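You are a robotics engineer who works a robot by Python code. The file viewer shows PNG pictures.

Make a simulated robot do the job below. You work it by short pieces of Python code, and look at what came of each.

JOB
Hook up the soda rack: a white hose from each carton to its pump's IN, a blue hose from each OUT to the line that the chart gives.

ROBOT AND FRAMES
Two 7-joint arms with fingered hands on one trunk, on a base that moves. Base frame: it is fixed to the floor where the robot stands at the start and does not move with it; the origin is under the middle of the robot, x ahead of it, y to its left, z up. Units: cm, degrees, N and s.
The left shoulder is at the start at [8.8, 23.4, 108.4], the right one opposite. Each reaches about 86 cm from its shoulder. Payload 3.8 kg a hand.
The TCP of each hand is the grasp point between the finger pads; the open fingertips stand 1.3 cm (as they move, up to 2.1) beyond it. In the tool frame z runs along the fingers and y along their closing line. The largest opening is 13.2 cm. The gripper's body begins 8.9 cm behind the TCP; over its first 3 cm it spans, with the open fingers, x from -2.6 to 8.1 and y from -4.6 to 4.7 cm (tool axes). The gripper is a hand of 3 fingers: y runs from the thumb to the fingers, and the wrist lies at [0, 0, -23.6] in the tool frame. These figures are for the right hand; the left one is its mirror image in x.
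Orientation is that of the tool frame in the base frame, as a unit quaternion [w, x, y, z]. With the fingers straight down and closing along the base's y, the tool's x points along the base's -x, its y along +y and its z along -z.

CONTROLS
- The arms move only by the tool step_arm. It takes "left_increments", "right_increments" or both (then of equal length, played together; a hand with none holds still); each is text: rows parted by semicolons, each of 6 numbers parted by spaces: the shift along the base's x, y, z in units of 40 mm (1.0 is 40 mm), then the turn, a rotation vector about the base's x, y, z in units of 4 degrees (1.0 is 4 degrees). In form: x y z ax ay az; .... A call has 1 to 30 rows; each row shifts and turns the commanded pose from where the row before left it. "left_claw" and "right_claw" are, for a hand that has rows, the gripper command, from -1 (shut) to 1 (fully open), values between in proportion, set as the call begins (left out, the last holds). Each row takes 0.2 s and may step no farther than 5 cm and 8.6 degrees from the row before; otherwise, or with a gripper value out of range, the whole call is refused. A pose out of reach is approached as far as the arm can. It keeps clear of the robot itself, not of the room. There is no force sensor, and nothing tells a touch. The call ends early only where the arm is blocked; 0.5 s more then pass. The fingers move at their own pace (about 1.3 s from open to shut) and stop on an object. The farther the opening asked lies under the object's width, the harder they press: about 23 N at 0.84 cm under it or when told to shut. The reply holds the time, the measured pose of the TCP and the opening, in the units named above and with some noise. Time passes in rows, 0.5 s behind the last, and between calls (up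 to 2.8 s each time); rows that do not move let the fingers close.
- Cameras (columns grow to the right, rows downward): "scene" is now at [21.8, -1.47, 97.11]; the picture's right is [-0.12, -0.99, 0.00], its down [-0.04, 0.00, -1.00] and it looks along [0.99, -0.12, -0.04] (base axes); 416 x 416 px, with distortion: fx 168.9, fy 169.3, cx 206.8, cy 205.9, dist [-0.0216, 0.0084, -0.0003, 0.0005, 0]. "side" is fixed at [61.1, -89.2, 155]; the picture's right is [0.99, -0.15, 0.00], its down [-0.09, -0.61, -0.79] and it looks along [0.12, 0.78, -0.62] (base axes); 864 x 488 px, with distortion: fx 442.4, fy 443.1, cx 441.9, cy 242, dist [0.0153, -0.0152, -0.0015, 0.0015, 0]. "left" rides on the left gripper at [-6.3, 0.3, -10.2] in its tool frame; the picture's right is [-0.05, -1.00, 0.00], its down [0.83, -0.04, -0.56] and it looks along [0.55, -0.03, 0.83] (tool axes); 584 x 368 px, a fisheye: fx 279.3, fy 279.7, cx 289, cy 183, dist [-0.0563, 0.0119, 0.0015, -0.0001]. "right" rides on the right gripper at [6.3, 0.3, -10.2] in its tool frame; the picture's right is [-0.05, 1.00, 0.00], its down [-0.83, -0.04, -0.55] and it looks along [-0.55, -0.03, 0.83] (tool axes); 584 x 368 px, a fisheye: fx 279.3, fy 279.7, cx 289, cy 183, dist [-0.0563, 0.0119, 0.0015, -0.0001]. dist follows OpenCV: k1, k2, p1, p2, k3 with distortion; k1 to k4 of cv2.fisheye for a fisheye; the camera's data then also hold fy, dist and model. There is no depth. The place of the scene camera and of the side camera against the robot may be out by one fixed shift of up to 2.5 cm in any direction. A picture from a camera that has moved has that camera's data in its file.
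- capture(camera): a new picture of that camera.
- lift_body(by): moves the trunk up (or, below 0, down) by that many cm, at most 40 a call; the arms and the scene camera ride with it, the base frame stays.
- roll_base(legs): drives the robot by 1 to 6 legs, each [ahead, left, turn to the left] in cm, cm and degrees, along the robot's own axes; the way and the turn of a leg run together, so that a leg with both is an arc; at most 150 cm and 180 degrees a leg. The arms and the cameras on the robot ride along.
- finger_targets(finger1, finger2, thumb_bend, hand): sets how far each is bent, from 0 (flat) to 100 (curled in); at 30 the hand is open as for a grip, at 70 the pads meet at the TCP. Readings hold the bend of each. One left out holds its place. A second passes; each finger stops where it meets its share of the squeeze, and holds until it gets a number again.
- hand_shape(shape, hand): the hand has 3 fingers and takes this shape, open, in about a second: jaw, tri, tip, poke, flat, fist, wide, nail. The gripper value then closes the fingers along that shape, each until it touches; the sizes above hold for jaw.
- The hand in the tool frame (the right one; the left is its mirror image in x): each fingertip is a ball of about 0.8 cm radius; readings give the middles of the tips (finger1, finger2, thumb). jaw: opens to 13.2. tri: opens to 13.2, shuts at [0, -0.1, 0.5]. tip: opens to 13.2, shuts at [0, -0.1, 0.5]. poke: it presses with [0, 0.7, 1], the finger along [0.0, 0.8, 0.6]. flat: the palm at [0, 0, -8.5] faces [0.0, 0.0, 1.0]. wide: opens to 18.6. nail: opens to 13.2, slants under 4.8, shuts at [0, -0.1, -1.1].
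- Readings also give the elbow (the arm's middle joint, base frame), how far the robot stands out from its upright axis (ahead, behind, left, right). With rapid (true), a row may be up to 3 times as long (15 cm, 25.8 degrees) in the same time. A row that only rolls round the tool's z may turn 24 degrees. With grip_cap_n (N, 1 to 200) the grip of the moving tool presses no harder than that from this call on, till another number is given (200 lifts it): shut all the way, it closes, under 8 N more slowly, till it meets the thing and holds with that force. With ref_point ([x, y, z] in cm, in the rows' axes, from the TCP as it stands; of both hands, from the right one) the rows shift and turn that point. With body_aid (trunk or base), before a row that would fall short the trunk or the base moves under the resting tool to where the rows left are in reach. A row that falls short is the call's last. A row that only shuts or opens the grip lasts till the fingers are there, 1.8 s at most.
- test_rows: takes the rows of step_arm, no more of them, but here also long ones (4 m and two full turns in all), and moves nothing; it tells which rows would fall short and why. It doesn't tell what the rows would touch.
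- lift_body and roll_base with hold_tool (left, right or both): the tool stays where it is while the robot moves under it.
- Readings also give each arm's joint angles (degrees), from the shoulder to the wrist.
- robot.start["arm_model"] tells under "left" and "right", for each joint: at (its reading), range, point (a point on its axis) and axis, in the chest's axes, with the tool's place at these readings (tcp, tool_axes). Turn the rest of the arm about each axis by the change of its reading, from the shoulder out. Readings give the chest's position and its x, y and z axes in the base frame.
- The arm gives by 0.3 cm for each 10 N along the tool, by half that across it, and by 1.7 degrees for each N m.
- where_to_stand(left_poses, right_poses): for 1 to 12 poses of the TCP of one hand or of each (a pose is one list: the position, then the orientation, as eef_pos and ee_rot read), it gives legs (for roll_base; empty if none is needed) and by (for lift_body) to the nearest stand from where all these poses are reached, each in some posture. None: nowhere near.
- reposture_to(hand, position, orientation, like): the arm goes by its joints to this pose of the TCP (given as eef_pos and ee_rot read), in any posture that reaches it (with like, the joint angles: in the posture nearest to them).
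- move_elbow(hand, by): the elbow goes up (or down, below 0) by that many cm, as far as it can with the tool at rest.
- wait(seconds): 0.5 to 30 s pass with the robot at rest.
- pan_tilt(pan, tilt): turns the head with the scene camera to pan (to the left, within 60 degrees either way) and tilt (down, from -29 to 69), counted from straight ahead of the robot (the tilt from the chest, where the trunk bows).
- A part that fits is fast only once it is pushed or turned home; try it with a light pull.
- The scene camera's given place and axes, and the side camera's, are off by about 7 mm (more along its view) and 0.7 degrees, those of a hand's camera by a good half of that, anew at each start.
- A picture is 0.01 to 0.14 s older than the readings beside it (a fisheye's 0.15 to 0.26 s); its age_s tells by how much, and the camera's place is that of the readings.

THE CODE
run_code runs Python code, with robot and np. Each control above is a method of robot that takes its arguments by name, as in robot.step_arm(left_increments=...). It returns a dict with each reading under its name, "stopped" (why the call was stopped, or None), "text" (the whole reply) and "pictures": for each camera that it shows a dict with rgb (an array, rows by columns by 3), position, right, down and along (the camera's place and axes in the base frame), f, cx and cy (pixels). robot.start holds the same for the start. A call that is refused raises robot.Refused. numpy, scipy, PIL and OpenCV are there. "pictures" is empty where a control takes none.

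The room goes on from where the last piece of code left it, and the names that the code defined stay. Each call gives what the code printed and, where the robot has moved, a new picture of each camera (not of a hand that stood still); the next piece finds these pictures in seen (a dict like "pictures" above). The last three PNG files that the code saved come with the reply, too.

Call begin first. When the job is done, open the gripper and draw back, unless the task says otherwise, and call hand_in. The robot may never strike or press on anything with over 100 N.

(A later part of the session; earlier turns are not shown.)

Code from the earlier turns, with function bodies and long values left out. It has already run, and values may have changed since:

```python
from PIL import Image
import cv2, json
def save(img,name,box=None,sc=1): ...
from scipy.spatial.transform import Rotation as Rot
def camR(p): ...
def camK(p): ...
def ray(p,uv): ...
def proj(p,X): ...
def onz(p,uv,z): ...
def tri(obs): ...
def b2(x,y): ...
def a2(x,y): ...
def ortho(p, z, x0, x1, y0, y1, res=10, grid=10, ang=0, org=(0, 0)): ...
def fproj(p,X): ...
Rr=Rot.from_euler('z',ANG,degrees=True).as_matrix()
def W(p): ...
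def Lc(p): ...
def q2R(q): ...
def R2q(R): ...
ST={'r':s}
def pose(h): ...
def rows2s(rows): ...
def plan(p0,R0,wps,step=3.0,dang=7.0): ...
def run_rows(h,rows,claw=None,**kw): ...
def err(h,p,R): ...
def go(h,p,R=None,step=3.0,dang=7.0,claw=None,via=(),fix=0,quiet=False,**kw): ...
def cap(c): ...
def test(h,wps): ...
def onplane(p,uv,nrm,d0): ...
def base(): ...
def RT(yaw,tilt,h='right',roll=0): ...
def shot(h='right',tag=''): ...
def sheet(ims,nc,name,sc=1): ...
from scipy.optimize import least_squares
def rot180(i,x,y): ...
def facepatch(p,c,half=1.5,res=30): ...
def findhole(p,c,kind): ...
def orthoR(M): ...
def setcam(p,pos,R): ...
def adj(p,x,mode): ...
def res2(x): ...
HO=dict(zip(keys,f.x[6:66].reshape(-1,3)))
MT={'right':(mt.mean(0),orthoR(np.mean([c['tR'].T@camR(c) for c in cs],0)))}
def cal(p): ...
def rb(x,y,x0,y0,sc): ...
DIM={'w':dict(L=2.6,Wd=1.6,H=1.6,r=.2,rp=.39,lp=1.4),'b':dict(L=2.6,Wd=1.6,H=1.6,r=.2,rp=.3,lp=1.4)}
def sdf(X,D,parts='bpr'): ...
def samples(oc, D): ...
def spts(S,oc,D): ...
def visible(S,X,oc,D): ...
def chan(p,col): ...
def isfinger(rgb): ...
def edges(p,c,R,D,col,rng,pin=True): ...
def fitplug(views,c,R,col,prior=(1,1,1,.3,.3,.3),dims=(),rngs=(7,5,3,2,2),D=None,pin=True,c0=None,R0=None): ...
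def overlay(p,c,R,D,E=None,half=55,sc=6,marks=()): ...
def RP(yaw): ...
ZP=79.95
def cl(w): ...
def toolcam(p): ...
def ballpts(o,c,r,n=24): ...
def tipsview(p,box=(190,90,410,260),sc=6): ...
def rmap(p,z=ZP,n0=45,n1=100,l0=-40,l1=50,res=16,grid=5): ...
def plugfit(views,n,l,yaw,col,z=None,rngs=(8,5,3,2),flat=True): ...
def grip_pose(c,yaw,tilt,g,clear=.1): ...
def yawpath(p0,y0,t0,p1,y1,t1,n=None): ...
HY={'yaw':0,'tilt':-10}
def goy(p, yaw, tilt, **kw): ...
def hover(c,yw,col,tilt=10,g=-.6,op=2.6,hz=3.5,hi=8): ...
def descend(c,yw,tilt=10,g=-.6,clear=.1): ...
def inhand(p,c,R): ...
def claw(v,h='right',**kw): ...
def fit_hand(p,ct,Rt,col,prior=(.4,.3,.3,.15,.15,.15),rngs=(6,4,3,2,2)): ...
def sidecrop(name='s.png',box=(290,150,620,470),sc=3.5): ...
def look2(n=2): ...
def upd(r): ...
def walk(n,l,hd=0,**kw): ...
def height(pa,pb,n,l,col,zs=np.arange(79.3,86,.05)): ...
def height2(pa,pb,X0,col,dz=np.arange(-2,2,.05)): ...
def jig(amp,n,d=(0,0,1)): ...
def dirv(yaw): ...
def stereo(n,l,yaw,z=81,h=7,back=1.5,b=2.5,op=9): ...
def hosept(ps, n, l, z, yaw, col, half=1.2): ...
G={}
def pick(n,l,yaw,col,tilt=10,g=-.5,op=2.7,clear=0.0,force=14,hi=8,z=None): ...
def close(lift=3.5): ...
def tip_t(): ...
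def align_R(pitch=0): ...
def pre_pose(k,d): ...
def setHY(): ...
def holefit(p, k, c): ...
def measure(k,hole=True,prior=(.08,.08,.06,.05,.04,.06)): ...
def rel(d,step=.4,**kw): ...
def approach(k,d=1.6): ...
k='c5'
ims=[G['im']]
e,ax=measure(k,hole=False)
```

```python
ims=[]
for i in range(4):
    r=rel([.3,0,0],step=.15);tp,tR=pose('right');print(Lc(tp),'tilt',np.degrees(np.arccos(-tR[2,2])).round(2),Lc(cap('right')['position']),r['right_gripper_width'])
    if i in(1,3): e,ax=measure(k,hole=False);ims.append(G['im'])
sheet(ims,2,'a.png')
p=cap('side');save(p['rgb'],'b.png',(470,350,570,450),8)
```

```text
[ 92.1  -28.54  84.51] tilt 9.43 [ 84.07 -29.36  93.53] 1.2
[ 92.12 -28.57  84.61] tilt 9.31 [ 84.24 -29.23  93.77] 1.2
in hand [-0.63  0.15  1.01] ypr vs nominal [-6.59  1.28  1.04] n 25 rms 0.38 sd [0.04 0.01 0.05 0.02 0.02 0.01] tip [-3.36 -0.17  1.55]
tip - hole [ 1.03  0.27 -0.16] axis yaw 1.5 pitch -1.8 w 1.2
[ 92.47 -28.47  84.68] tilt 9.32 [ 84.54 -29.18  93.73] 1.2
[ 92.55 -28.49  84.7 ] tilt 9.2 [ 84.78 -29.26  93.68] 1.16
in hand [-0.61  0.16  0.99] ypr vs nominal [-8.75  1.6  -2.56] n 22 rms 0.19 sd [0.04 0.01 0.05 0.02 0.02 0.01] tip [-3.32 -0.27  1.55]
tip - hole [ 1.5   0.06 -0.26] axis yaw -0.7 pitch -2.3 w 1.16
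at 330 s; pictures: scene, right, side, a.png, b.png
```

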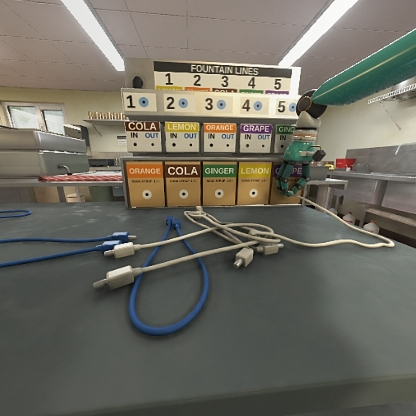

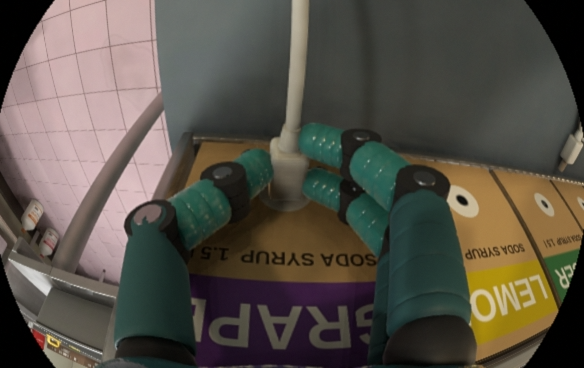

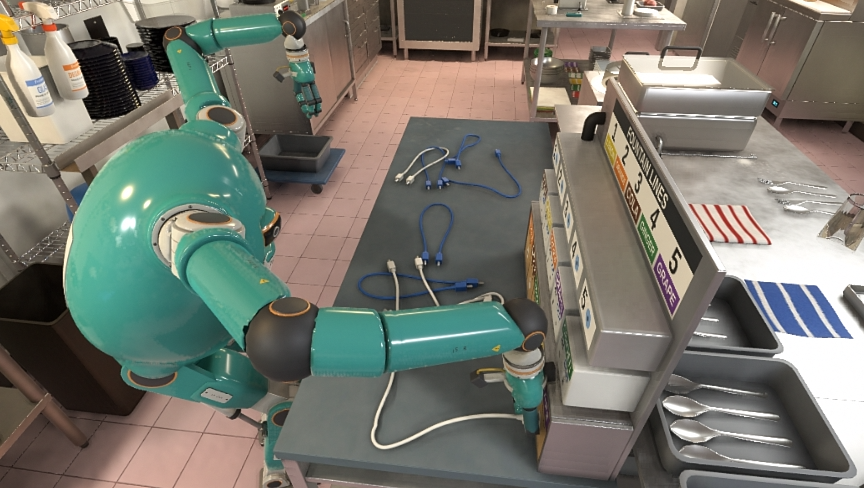

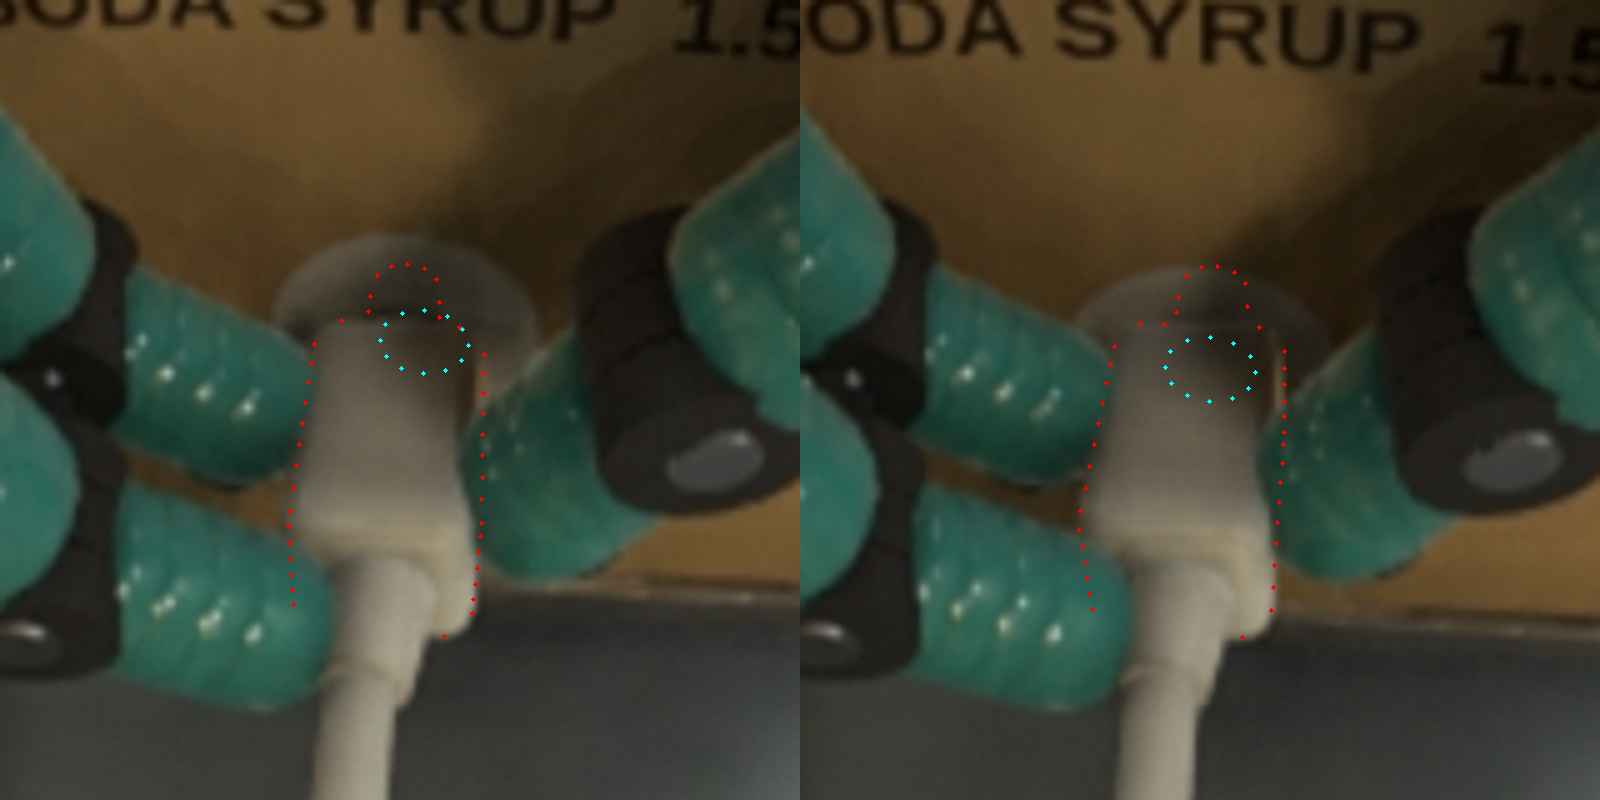

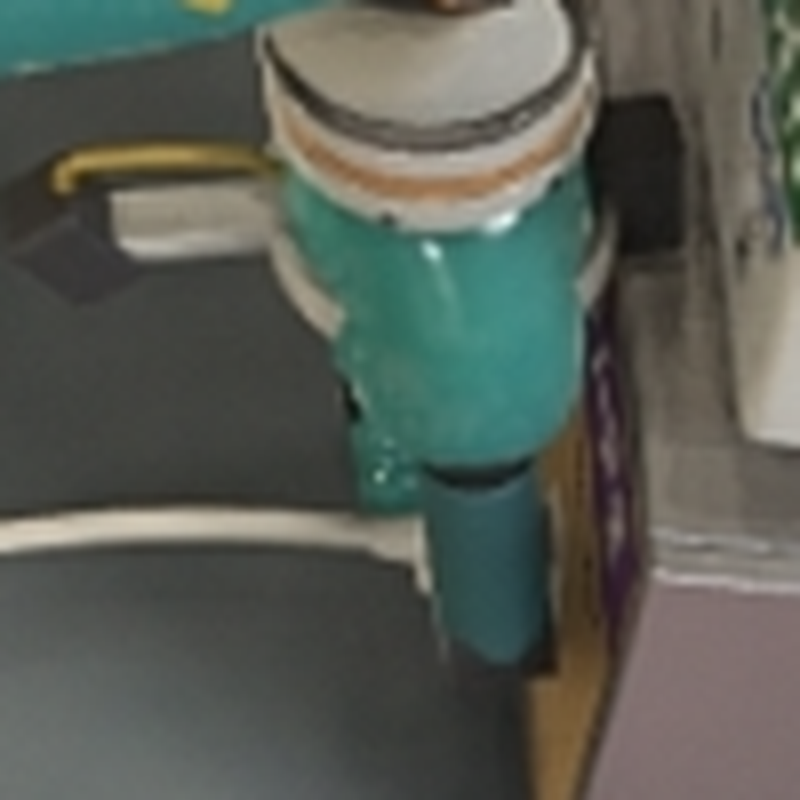

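```python
def st():
    tp,tR=pose('right');p=cap('right');print('tcp',Lc(tp),'tilt',np.degrees(np.arccos(-tR[2,2])).round(2),'cam',Lc(p['position']),'w',ST['r']['right_gripper_width']);return p
ims=[]
rel([.3,0,0],step=.15);st();e,ax=measure(k,hole=False);ims.append(G['im'])
rel([-.6,0,0],step=.15);st()
rel([-.3,0,0],step=.15);st()
rel([-.3,0,0],step=.15);st();e,ax=measure(k,hole=False);ims.append(G['im'])
sheet(ims,2,'a.png')
```

```text
tcp [ 92.58 -28.49  84.71] tilt 8.86 cam [ 84.8  -29.26  93.82] w 1.16
in hand [-0.58  0.16  0.98] ypr vs nominal [-8.63  1.64 -2.71] n 25 rms 0.27 sd [0.05 0.01 0.05 0.02 0.02 0.01] tip [-3.29 -0.26  1.54]
tip - hole [ 1.45  0.07 -0.16] axis yaw -0.5 pitch -2.6 w 1.16
tcp [ 92.53 -28.48  84.7 ] tilt 9.43 cam [ 84.76 -29.29  93.59] w 1.16
tcp [ 92.49 -28.45  84.7 ] tilt 9.66 cam [ 84.64 -29.32  93.73] w 1.16
tcp [ 92.59 -28.56  84.69] tilt 9.89 cam [ 84.5  -29.31  93.7 ] w 1.15
in hand [-0.67  0.06  0.98] ypr vs nominal [-7.49  2.    0.3 ] n 25 rms 0.33 sd [0.04 0.01 0.05 0.02 0.02 0.01] tip [-3.39 -0.3   1.56]
tip - hole [ 1.41 -0.01 -0.11] axis yaw 0.5 pitch -2.1 w 1.15
at 334 s; pictures: scene, side, a.png
```

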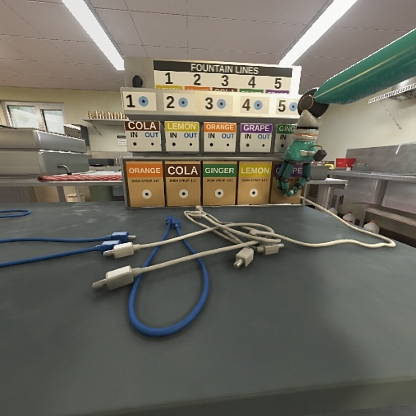

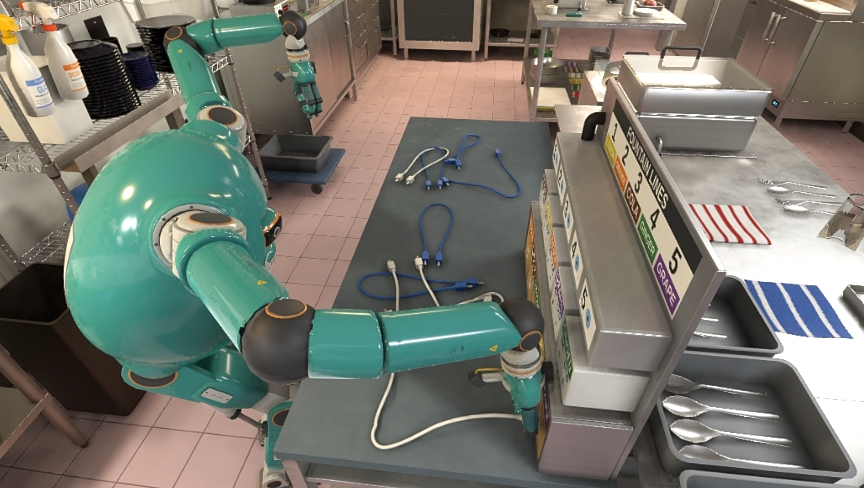

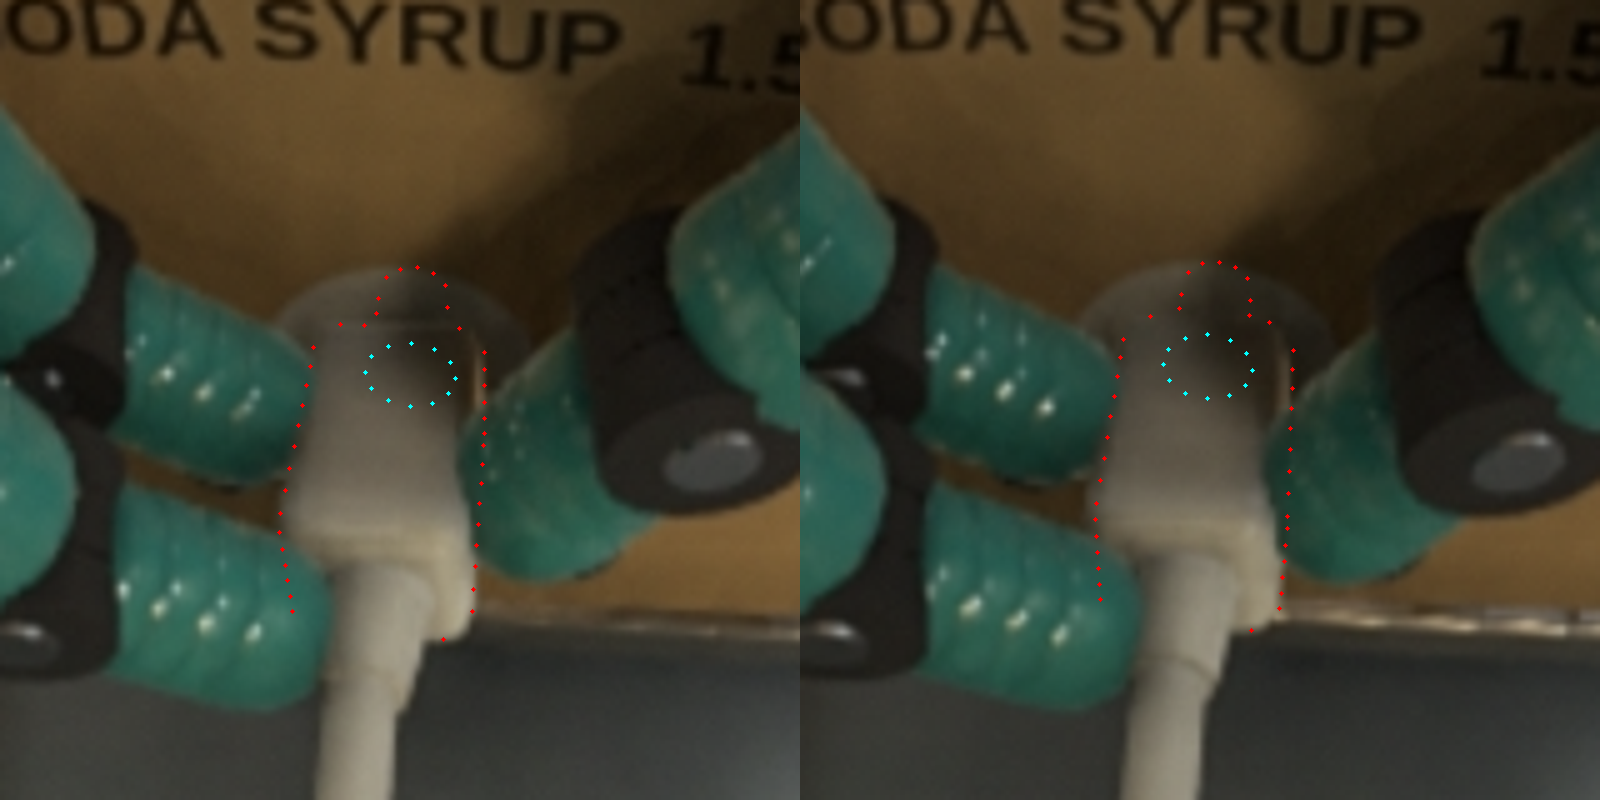

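```python
ims=[]
rel([-.25,0,0],step=.15);st()
rel([-.2,0,0],step=.15);st();e,ax=measure(k,hole=False);ims.append(G['im'])
rel([.7,0,0],step=.15);st();e,ax=measure(k,hole=False);ims.append(G['im'])
sheet(ims,2,'a.png')
```

```text
tcp [ 92.42 -28.54  84.73] tilt 10.12 cam [ 84.45 -29.37  93.7 ] w 1.15
tcp [ 92.25 -28.48  84.7 ] tilt 10.24 cam [ 84.4  -29.32  93.65] w 1.14
in hand [-0.73  0.09  0.98] ypr vs nominal [-6.2   0.07  2.45] n 23 rms 0.32 sd [0.04 0.01 0.05 0.02 0.03 0.01] tip [-3.47 -0.21  1.46]
tip - hole [1.4  0.08 0.01] axis yaw 1.7 pitch 0.1 w 1.14
tcp [ 92.36 -28.6   84.73] tilt 9.66 cam [ 84.48 -29.35  93.72] w 1.12
in hand [-0.75  0.09  0.98] ypr vs nominal [-5.69  0.3   3.  ] n 24 rms 0.37 sd [0.07 0.01 0.05 0.02 0.03 0.01] tip [-3.49 -0.18  1.48]
tip - hole [ 1.41  0.06 -0.04] axis yaw 2.3 pitch -0.7 w 1.12
at 337 s; pictures: scene, side, a.png
```

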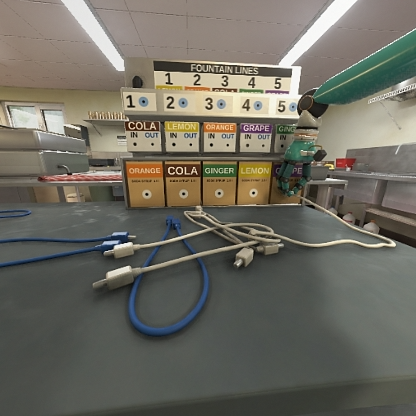

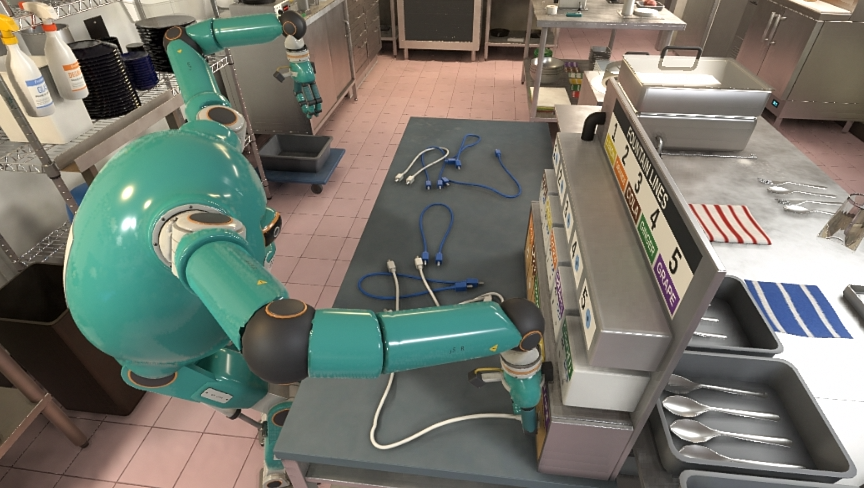

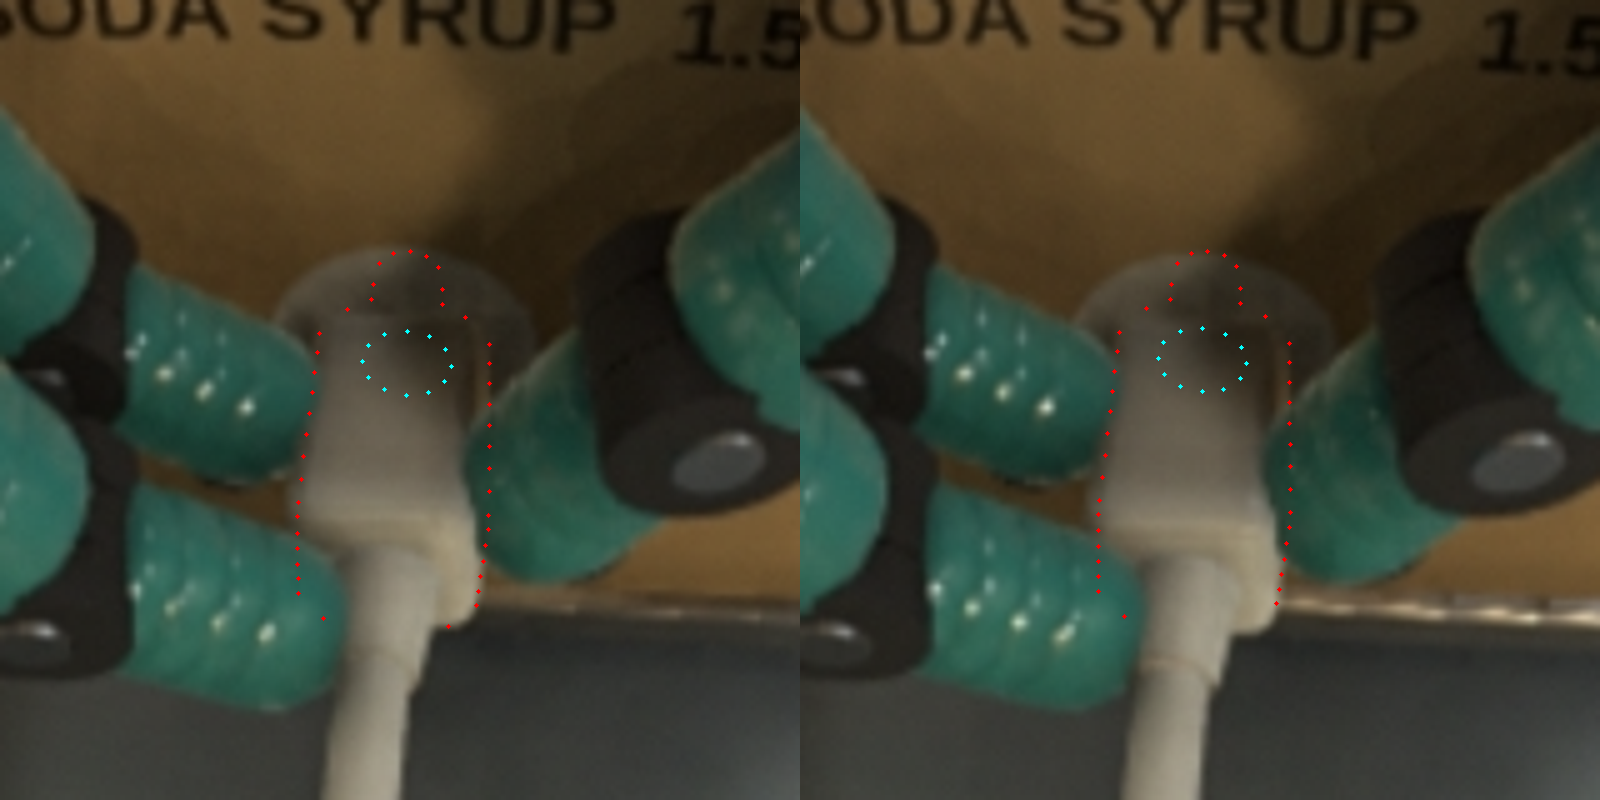

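```python
rel([.7,0,0],step=.15);st();rel([-.6,0,0],step=.3)
def release(op=2.7):
    claw(cl(op),grip_cap_n=200);upd(robot.wait(seconds=.5))
    rel([-.6,0,1.2],step=.5);rel([-3,0,3],step=1.2);setHY()
release()
def inspect(k,col,dl=0,fit=True):
    # look down along the face so that a gap behind the body would show
    h=HO[k];goy(W([h[0]-7.5,h[1]+dl,h[2]+5]),0,10,quiet=True,claw=cl(7))
    p=cal(shot());D=DIM[col]
    c,R,D,I=fitplug([p],W(h-[D['L']/2,0,0]),RP(0),col,prior=(.6,.1,.03,.3,.05,.05),pin=False,rngs=(6,4,3,2))
    print('seat',k,'gap %.2f'%(h[0]-Lc(c)[0]-D['L']/2),Lc(c)-h,Rot.from_matrix(Rr.T@R).as_euler('ZYX',True),'n',I['n'],'rms %.2f'%I['rms'])
    return overlay(p,c,R,D,I['E'][0],50,7)
o=inspect(k,'w')
p=cap('side');save(p['rgb'],'b.png',(490,380,570,460),9);save(o,'a.png')
```

```text
tcp [ 92.58 -28.59  84.71] tilt 8.98 cam [ 84.65 -29.4   93.71] w 1.12
seat c5 gap 0.40 [-1.78  0.06  0.01] [ 0.49 -0.05 -0.2 ] n 26 rms 0.31
at 344 s; pictures: scene, right, side, b.png, a.png
```

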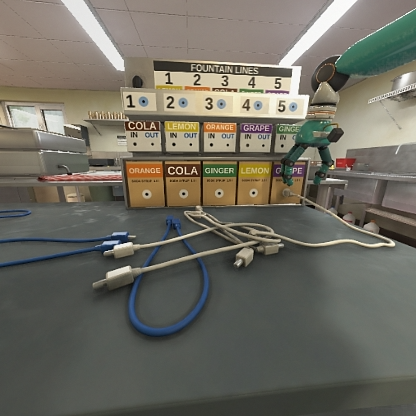

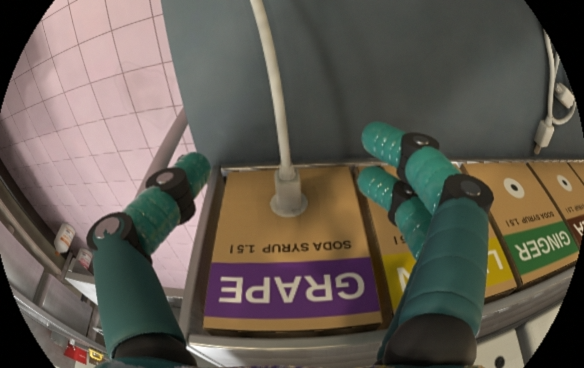

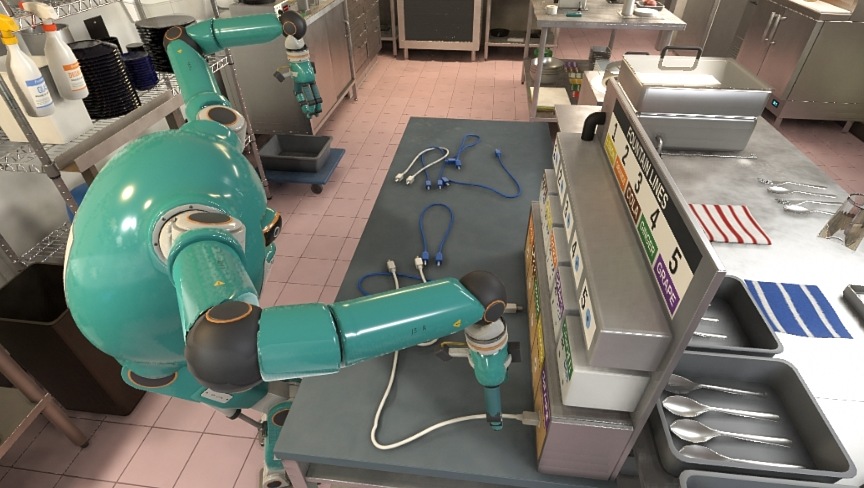

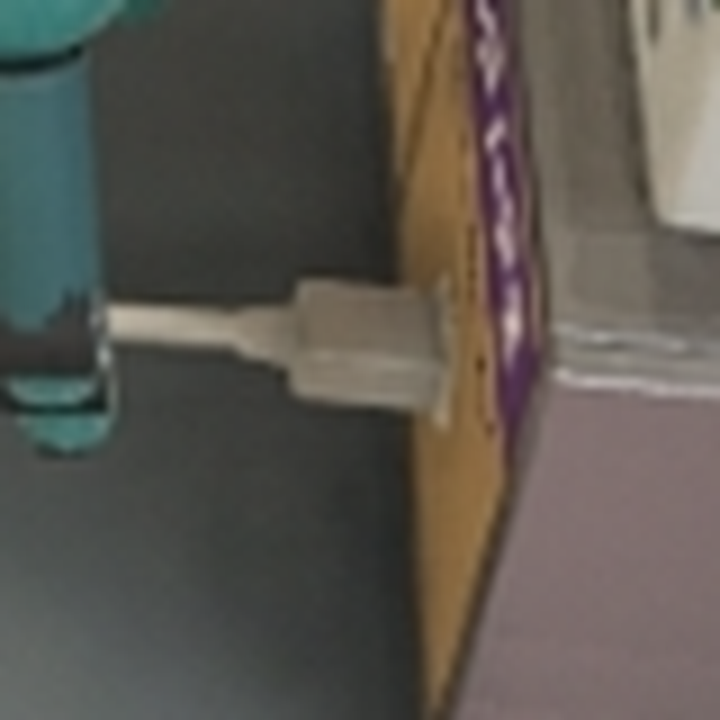

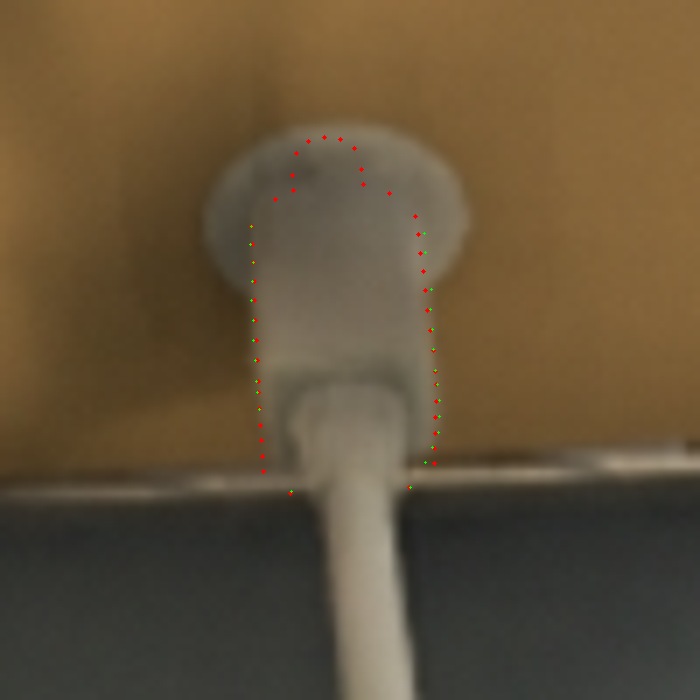

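```python
def sideview(k,col,yaw=-70,dn=7,dz=5,dl=4):
    h=HO[k];goy(W([h[0]-dn,h[1]-dl*np.sign(yaw),h[2]+dz]),yaw,10,quiet=True,claw=cl(7))
    p=cal(shot());D=DIM[col]
    c,R,D,I=fitplug([p],W(h-[D['L']/2,0,0]),RP(0),col,prior=(.6,.03,.03,.3,.05,.05),pin=False,rngs=(5,4,3,2))
    print('seat',k,'gap %.2f'%(h[0]-Lc(c)[0]-D['L']/2),Lc(c)-h,Rot.from_matrix(Rr.T@R).as_euler('ZYX',True),'n',I['n'],'rms %.2f'%I['rms'])
    return overlay(p,c,R,D,I['E'][0],50,7)
o=sideview('c5','w',dl=7);save(o,'a.png')
r=goy(W([70,-8,98]),0,-10,claw=1);pa=cal(shot())
save(rmap(pa,n0=50,n1=96,l0=-38,l1=28,res=22),'b.png')
```

```text
seat c5 gap -0.11 [-1.27 -0.    0.  ] [0.7  0.22 3.81] n 25 rms 0.35
go right rackpos [69.91 -7.98 97.81] err [ 0.08 -0.04  0.19] [ 0.34  0.01 -0.31] w 13.19 j [119.2, 91.4, -74.8, 113.3, 118.3, -97.7, -13.9]
at 351 s; pictures: scene, right, side, a.png, b.png
```

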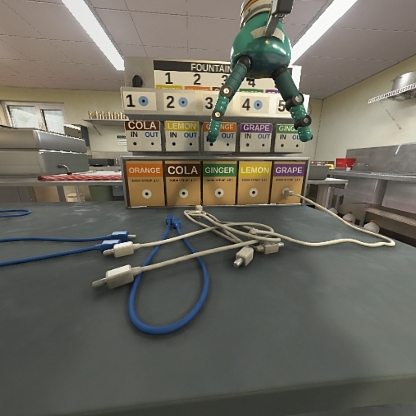

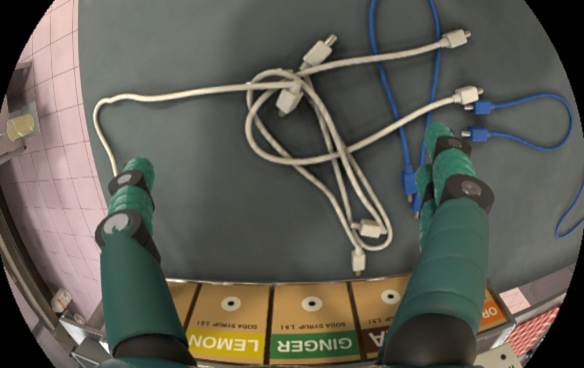

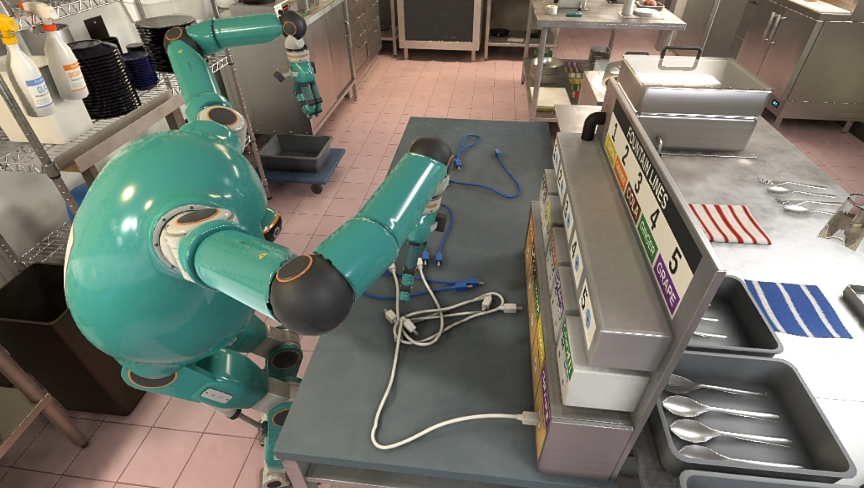

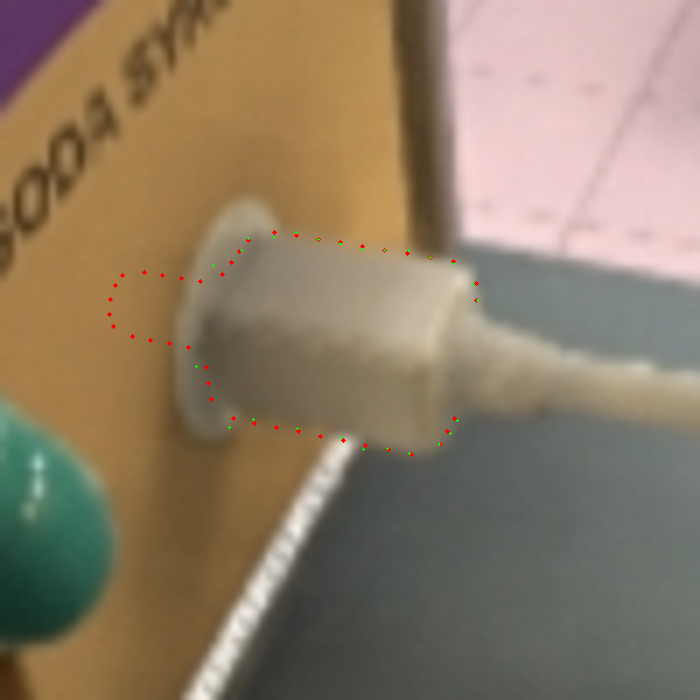

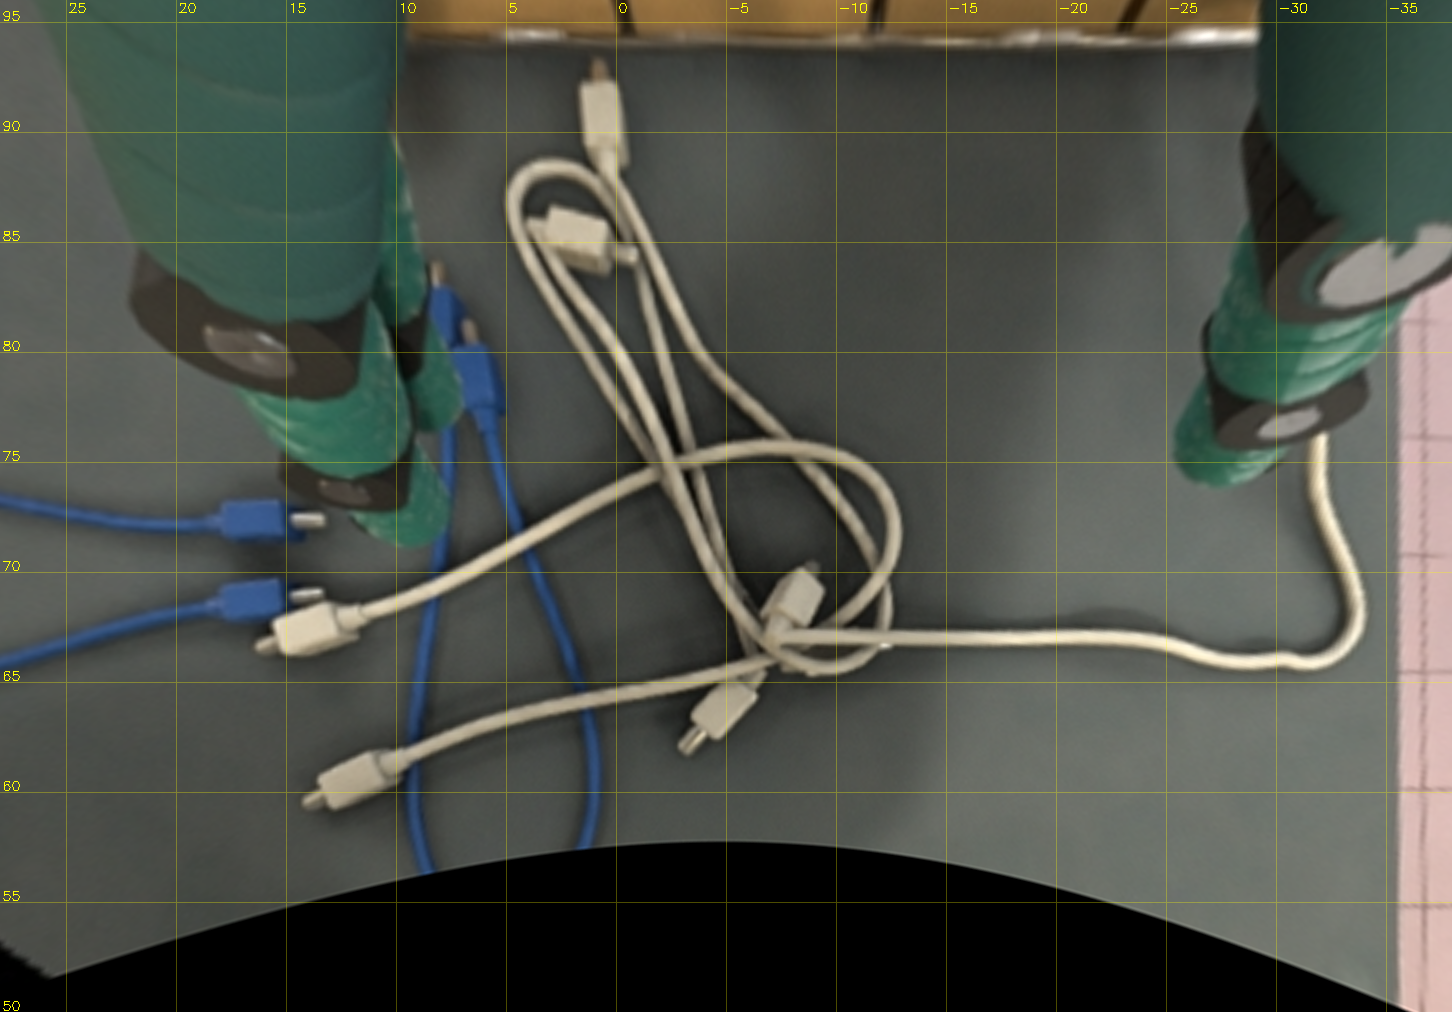

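```python
r=walk(20.5,8,5)
r=goy(W([68,-14,92]),-60,0,claw=cl(9),quiet=True)
ps=stereo(67,-15,-90,82,back=0)
X=hosept(ps,66.7,-15.5,82,-90,'w');print(X)
sheet([rmap(p,z=X[2],n0=57,n1=77,l0=-24,l1=-2,res=35,grid=2) for p in ps],2,'a.png')
```

```text
base (array([20.42,  8.32]), 5.199999999999999) hand [ 64.44 -16.    97.84]
[ 67.26 -16.18  80.12]
at 358 s; pictures: scene, right, left, side, a.png
```

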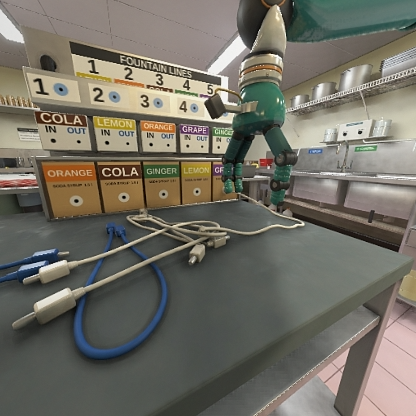

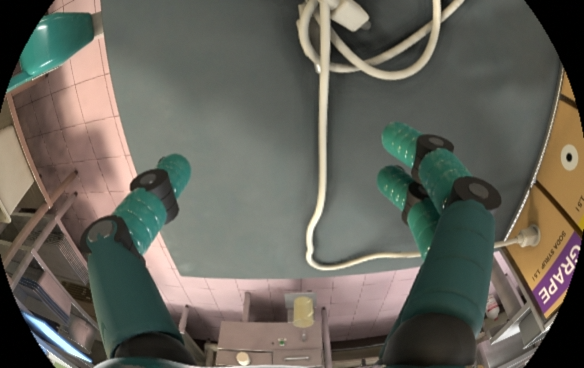

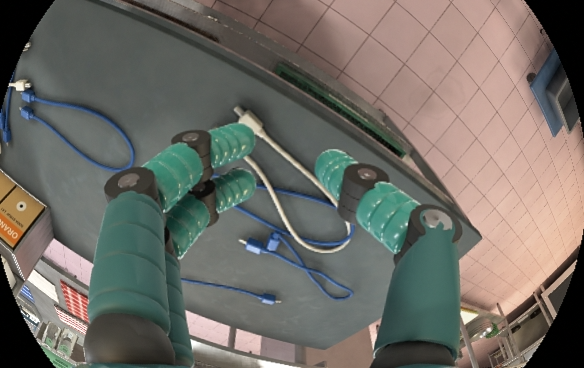

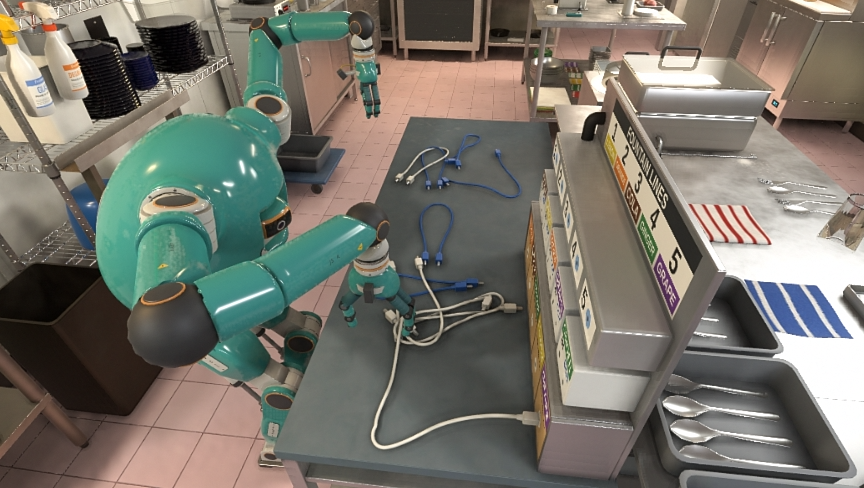

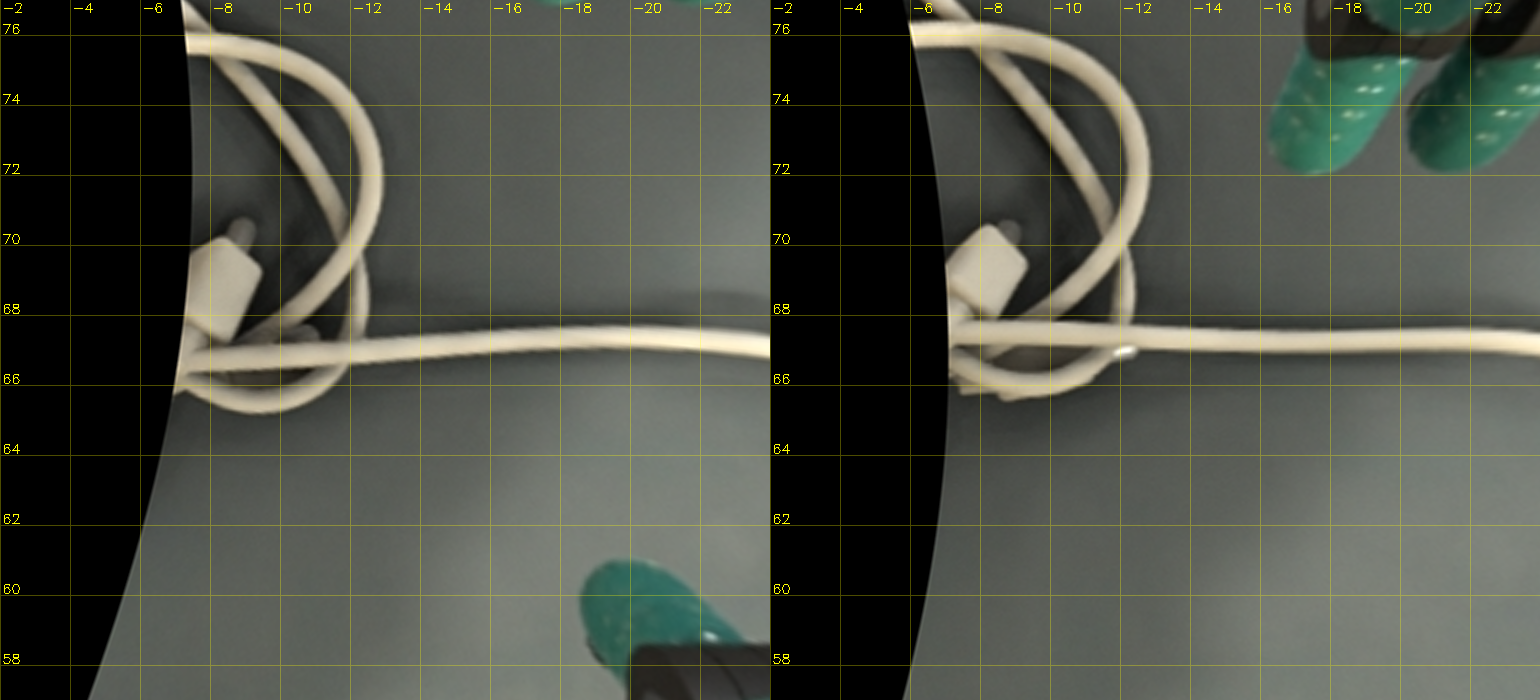

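```python
X=hosept(ps,67.2,-14.3,80.5,-90,'w');print(X)
r=goy(W([X[0],X[1],85]),-90,0,claw=cl(2.0),quiet=True)
r=goy(W([X[0],X[1],max(X[2]+.3,80.85)]),-90,0,step=.8)
r=claw(cl(.15),grip_cap_n=8);print(r['right_gripper_width'])
r=goy(W([67,-14.5,89]),-90,0,step=1);ims=[cap('side')]
r=goy(W([61,-14,88]),-75,0,step=1)
r=goy(W([60,-15,83]),-75,0,step=.8)
r=goy(W([60,-19,81.1]),-75,0,step=.8);ims.append(cap('side'))
r=claw(cl(2.4),grip_cap_n=200)
r=goy(W([61,-19,89]),-75,0,step=1.5,quiet=True)
def survey(n=68,l=-6,name='b.png',yaw=0,z=98,tilt=-10,dl=33):
    r=goy(W([n,l,z]),yaw,tilt,claw=1,quiet=True);p=cal(shot())
    save(rmap(p,n0=50,n1=96,l0=l-dl,l1=l+dl,res=22),name);return p
pa=survey(65,-6)
sheet([p['rgb'][200:488,280:560] for p in ims],2,'a.png',2.6)
```

```text
[ 67.23 -14.2   80.88]
go right rackpos [ 67.21 -14.32  81.17] err [0.05 0.12 0.01] [ 0.53 -0.31  0.09] w 2.1 j [105.8, 84.2, -86.4, 120.2, 91.8, -74.4, 64.9]
0.02
go right rackpos [ 67.07 -14.45  88.87] err [-0.08 -0.03  0.13] [0.11 0.23 0.16] w 0.02 j [115.7, 88.4, -83.9, 120.7, 101.3, -82.1, 62.5]
go right rackpos [ 60.94 -13.95  88.25] err [ 0.05 -0.06 -0.25] [-0.16 -0.   -0.02] w 0.02 j [114.0, 93.0, -82.1, 133.8, 100.5, -80.6, 55.8]
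go right rackpos [ 60.07 -15.02  82.91] err [-0.06  0.04  0.09] [-0.24 -0.08 -0.02] w 0.02 j [106.5, 93.5, -85.2, 136.1, 91.9, -74.4, 56.8]
go right rackpos [ 60.04 -19.14  81.1 ] err [-0.01  0.15 -0.  ] [0.49 0.   0.14] w 0.02 j [102.1, 99.2, -86.6, 135.4, 89.0, -71.2, 50.2]
at 375 s; pictures: scene, right, side, b.png, a.png
```

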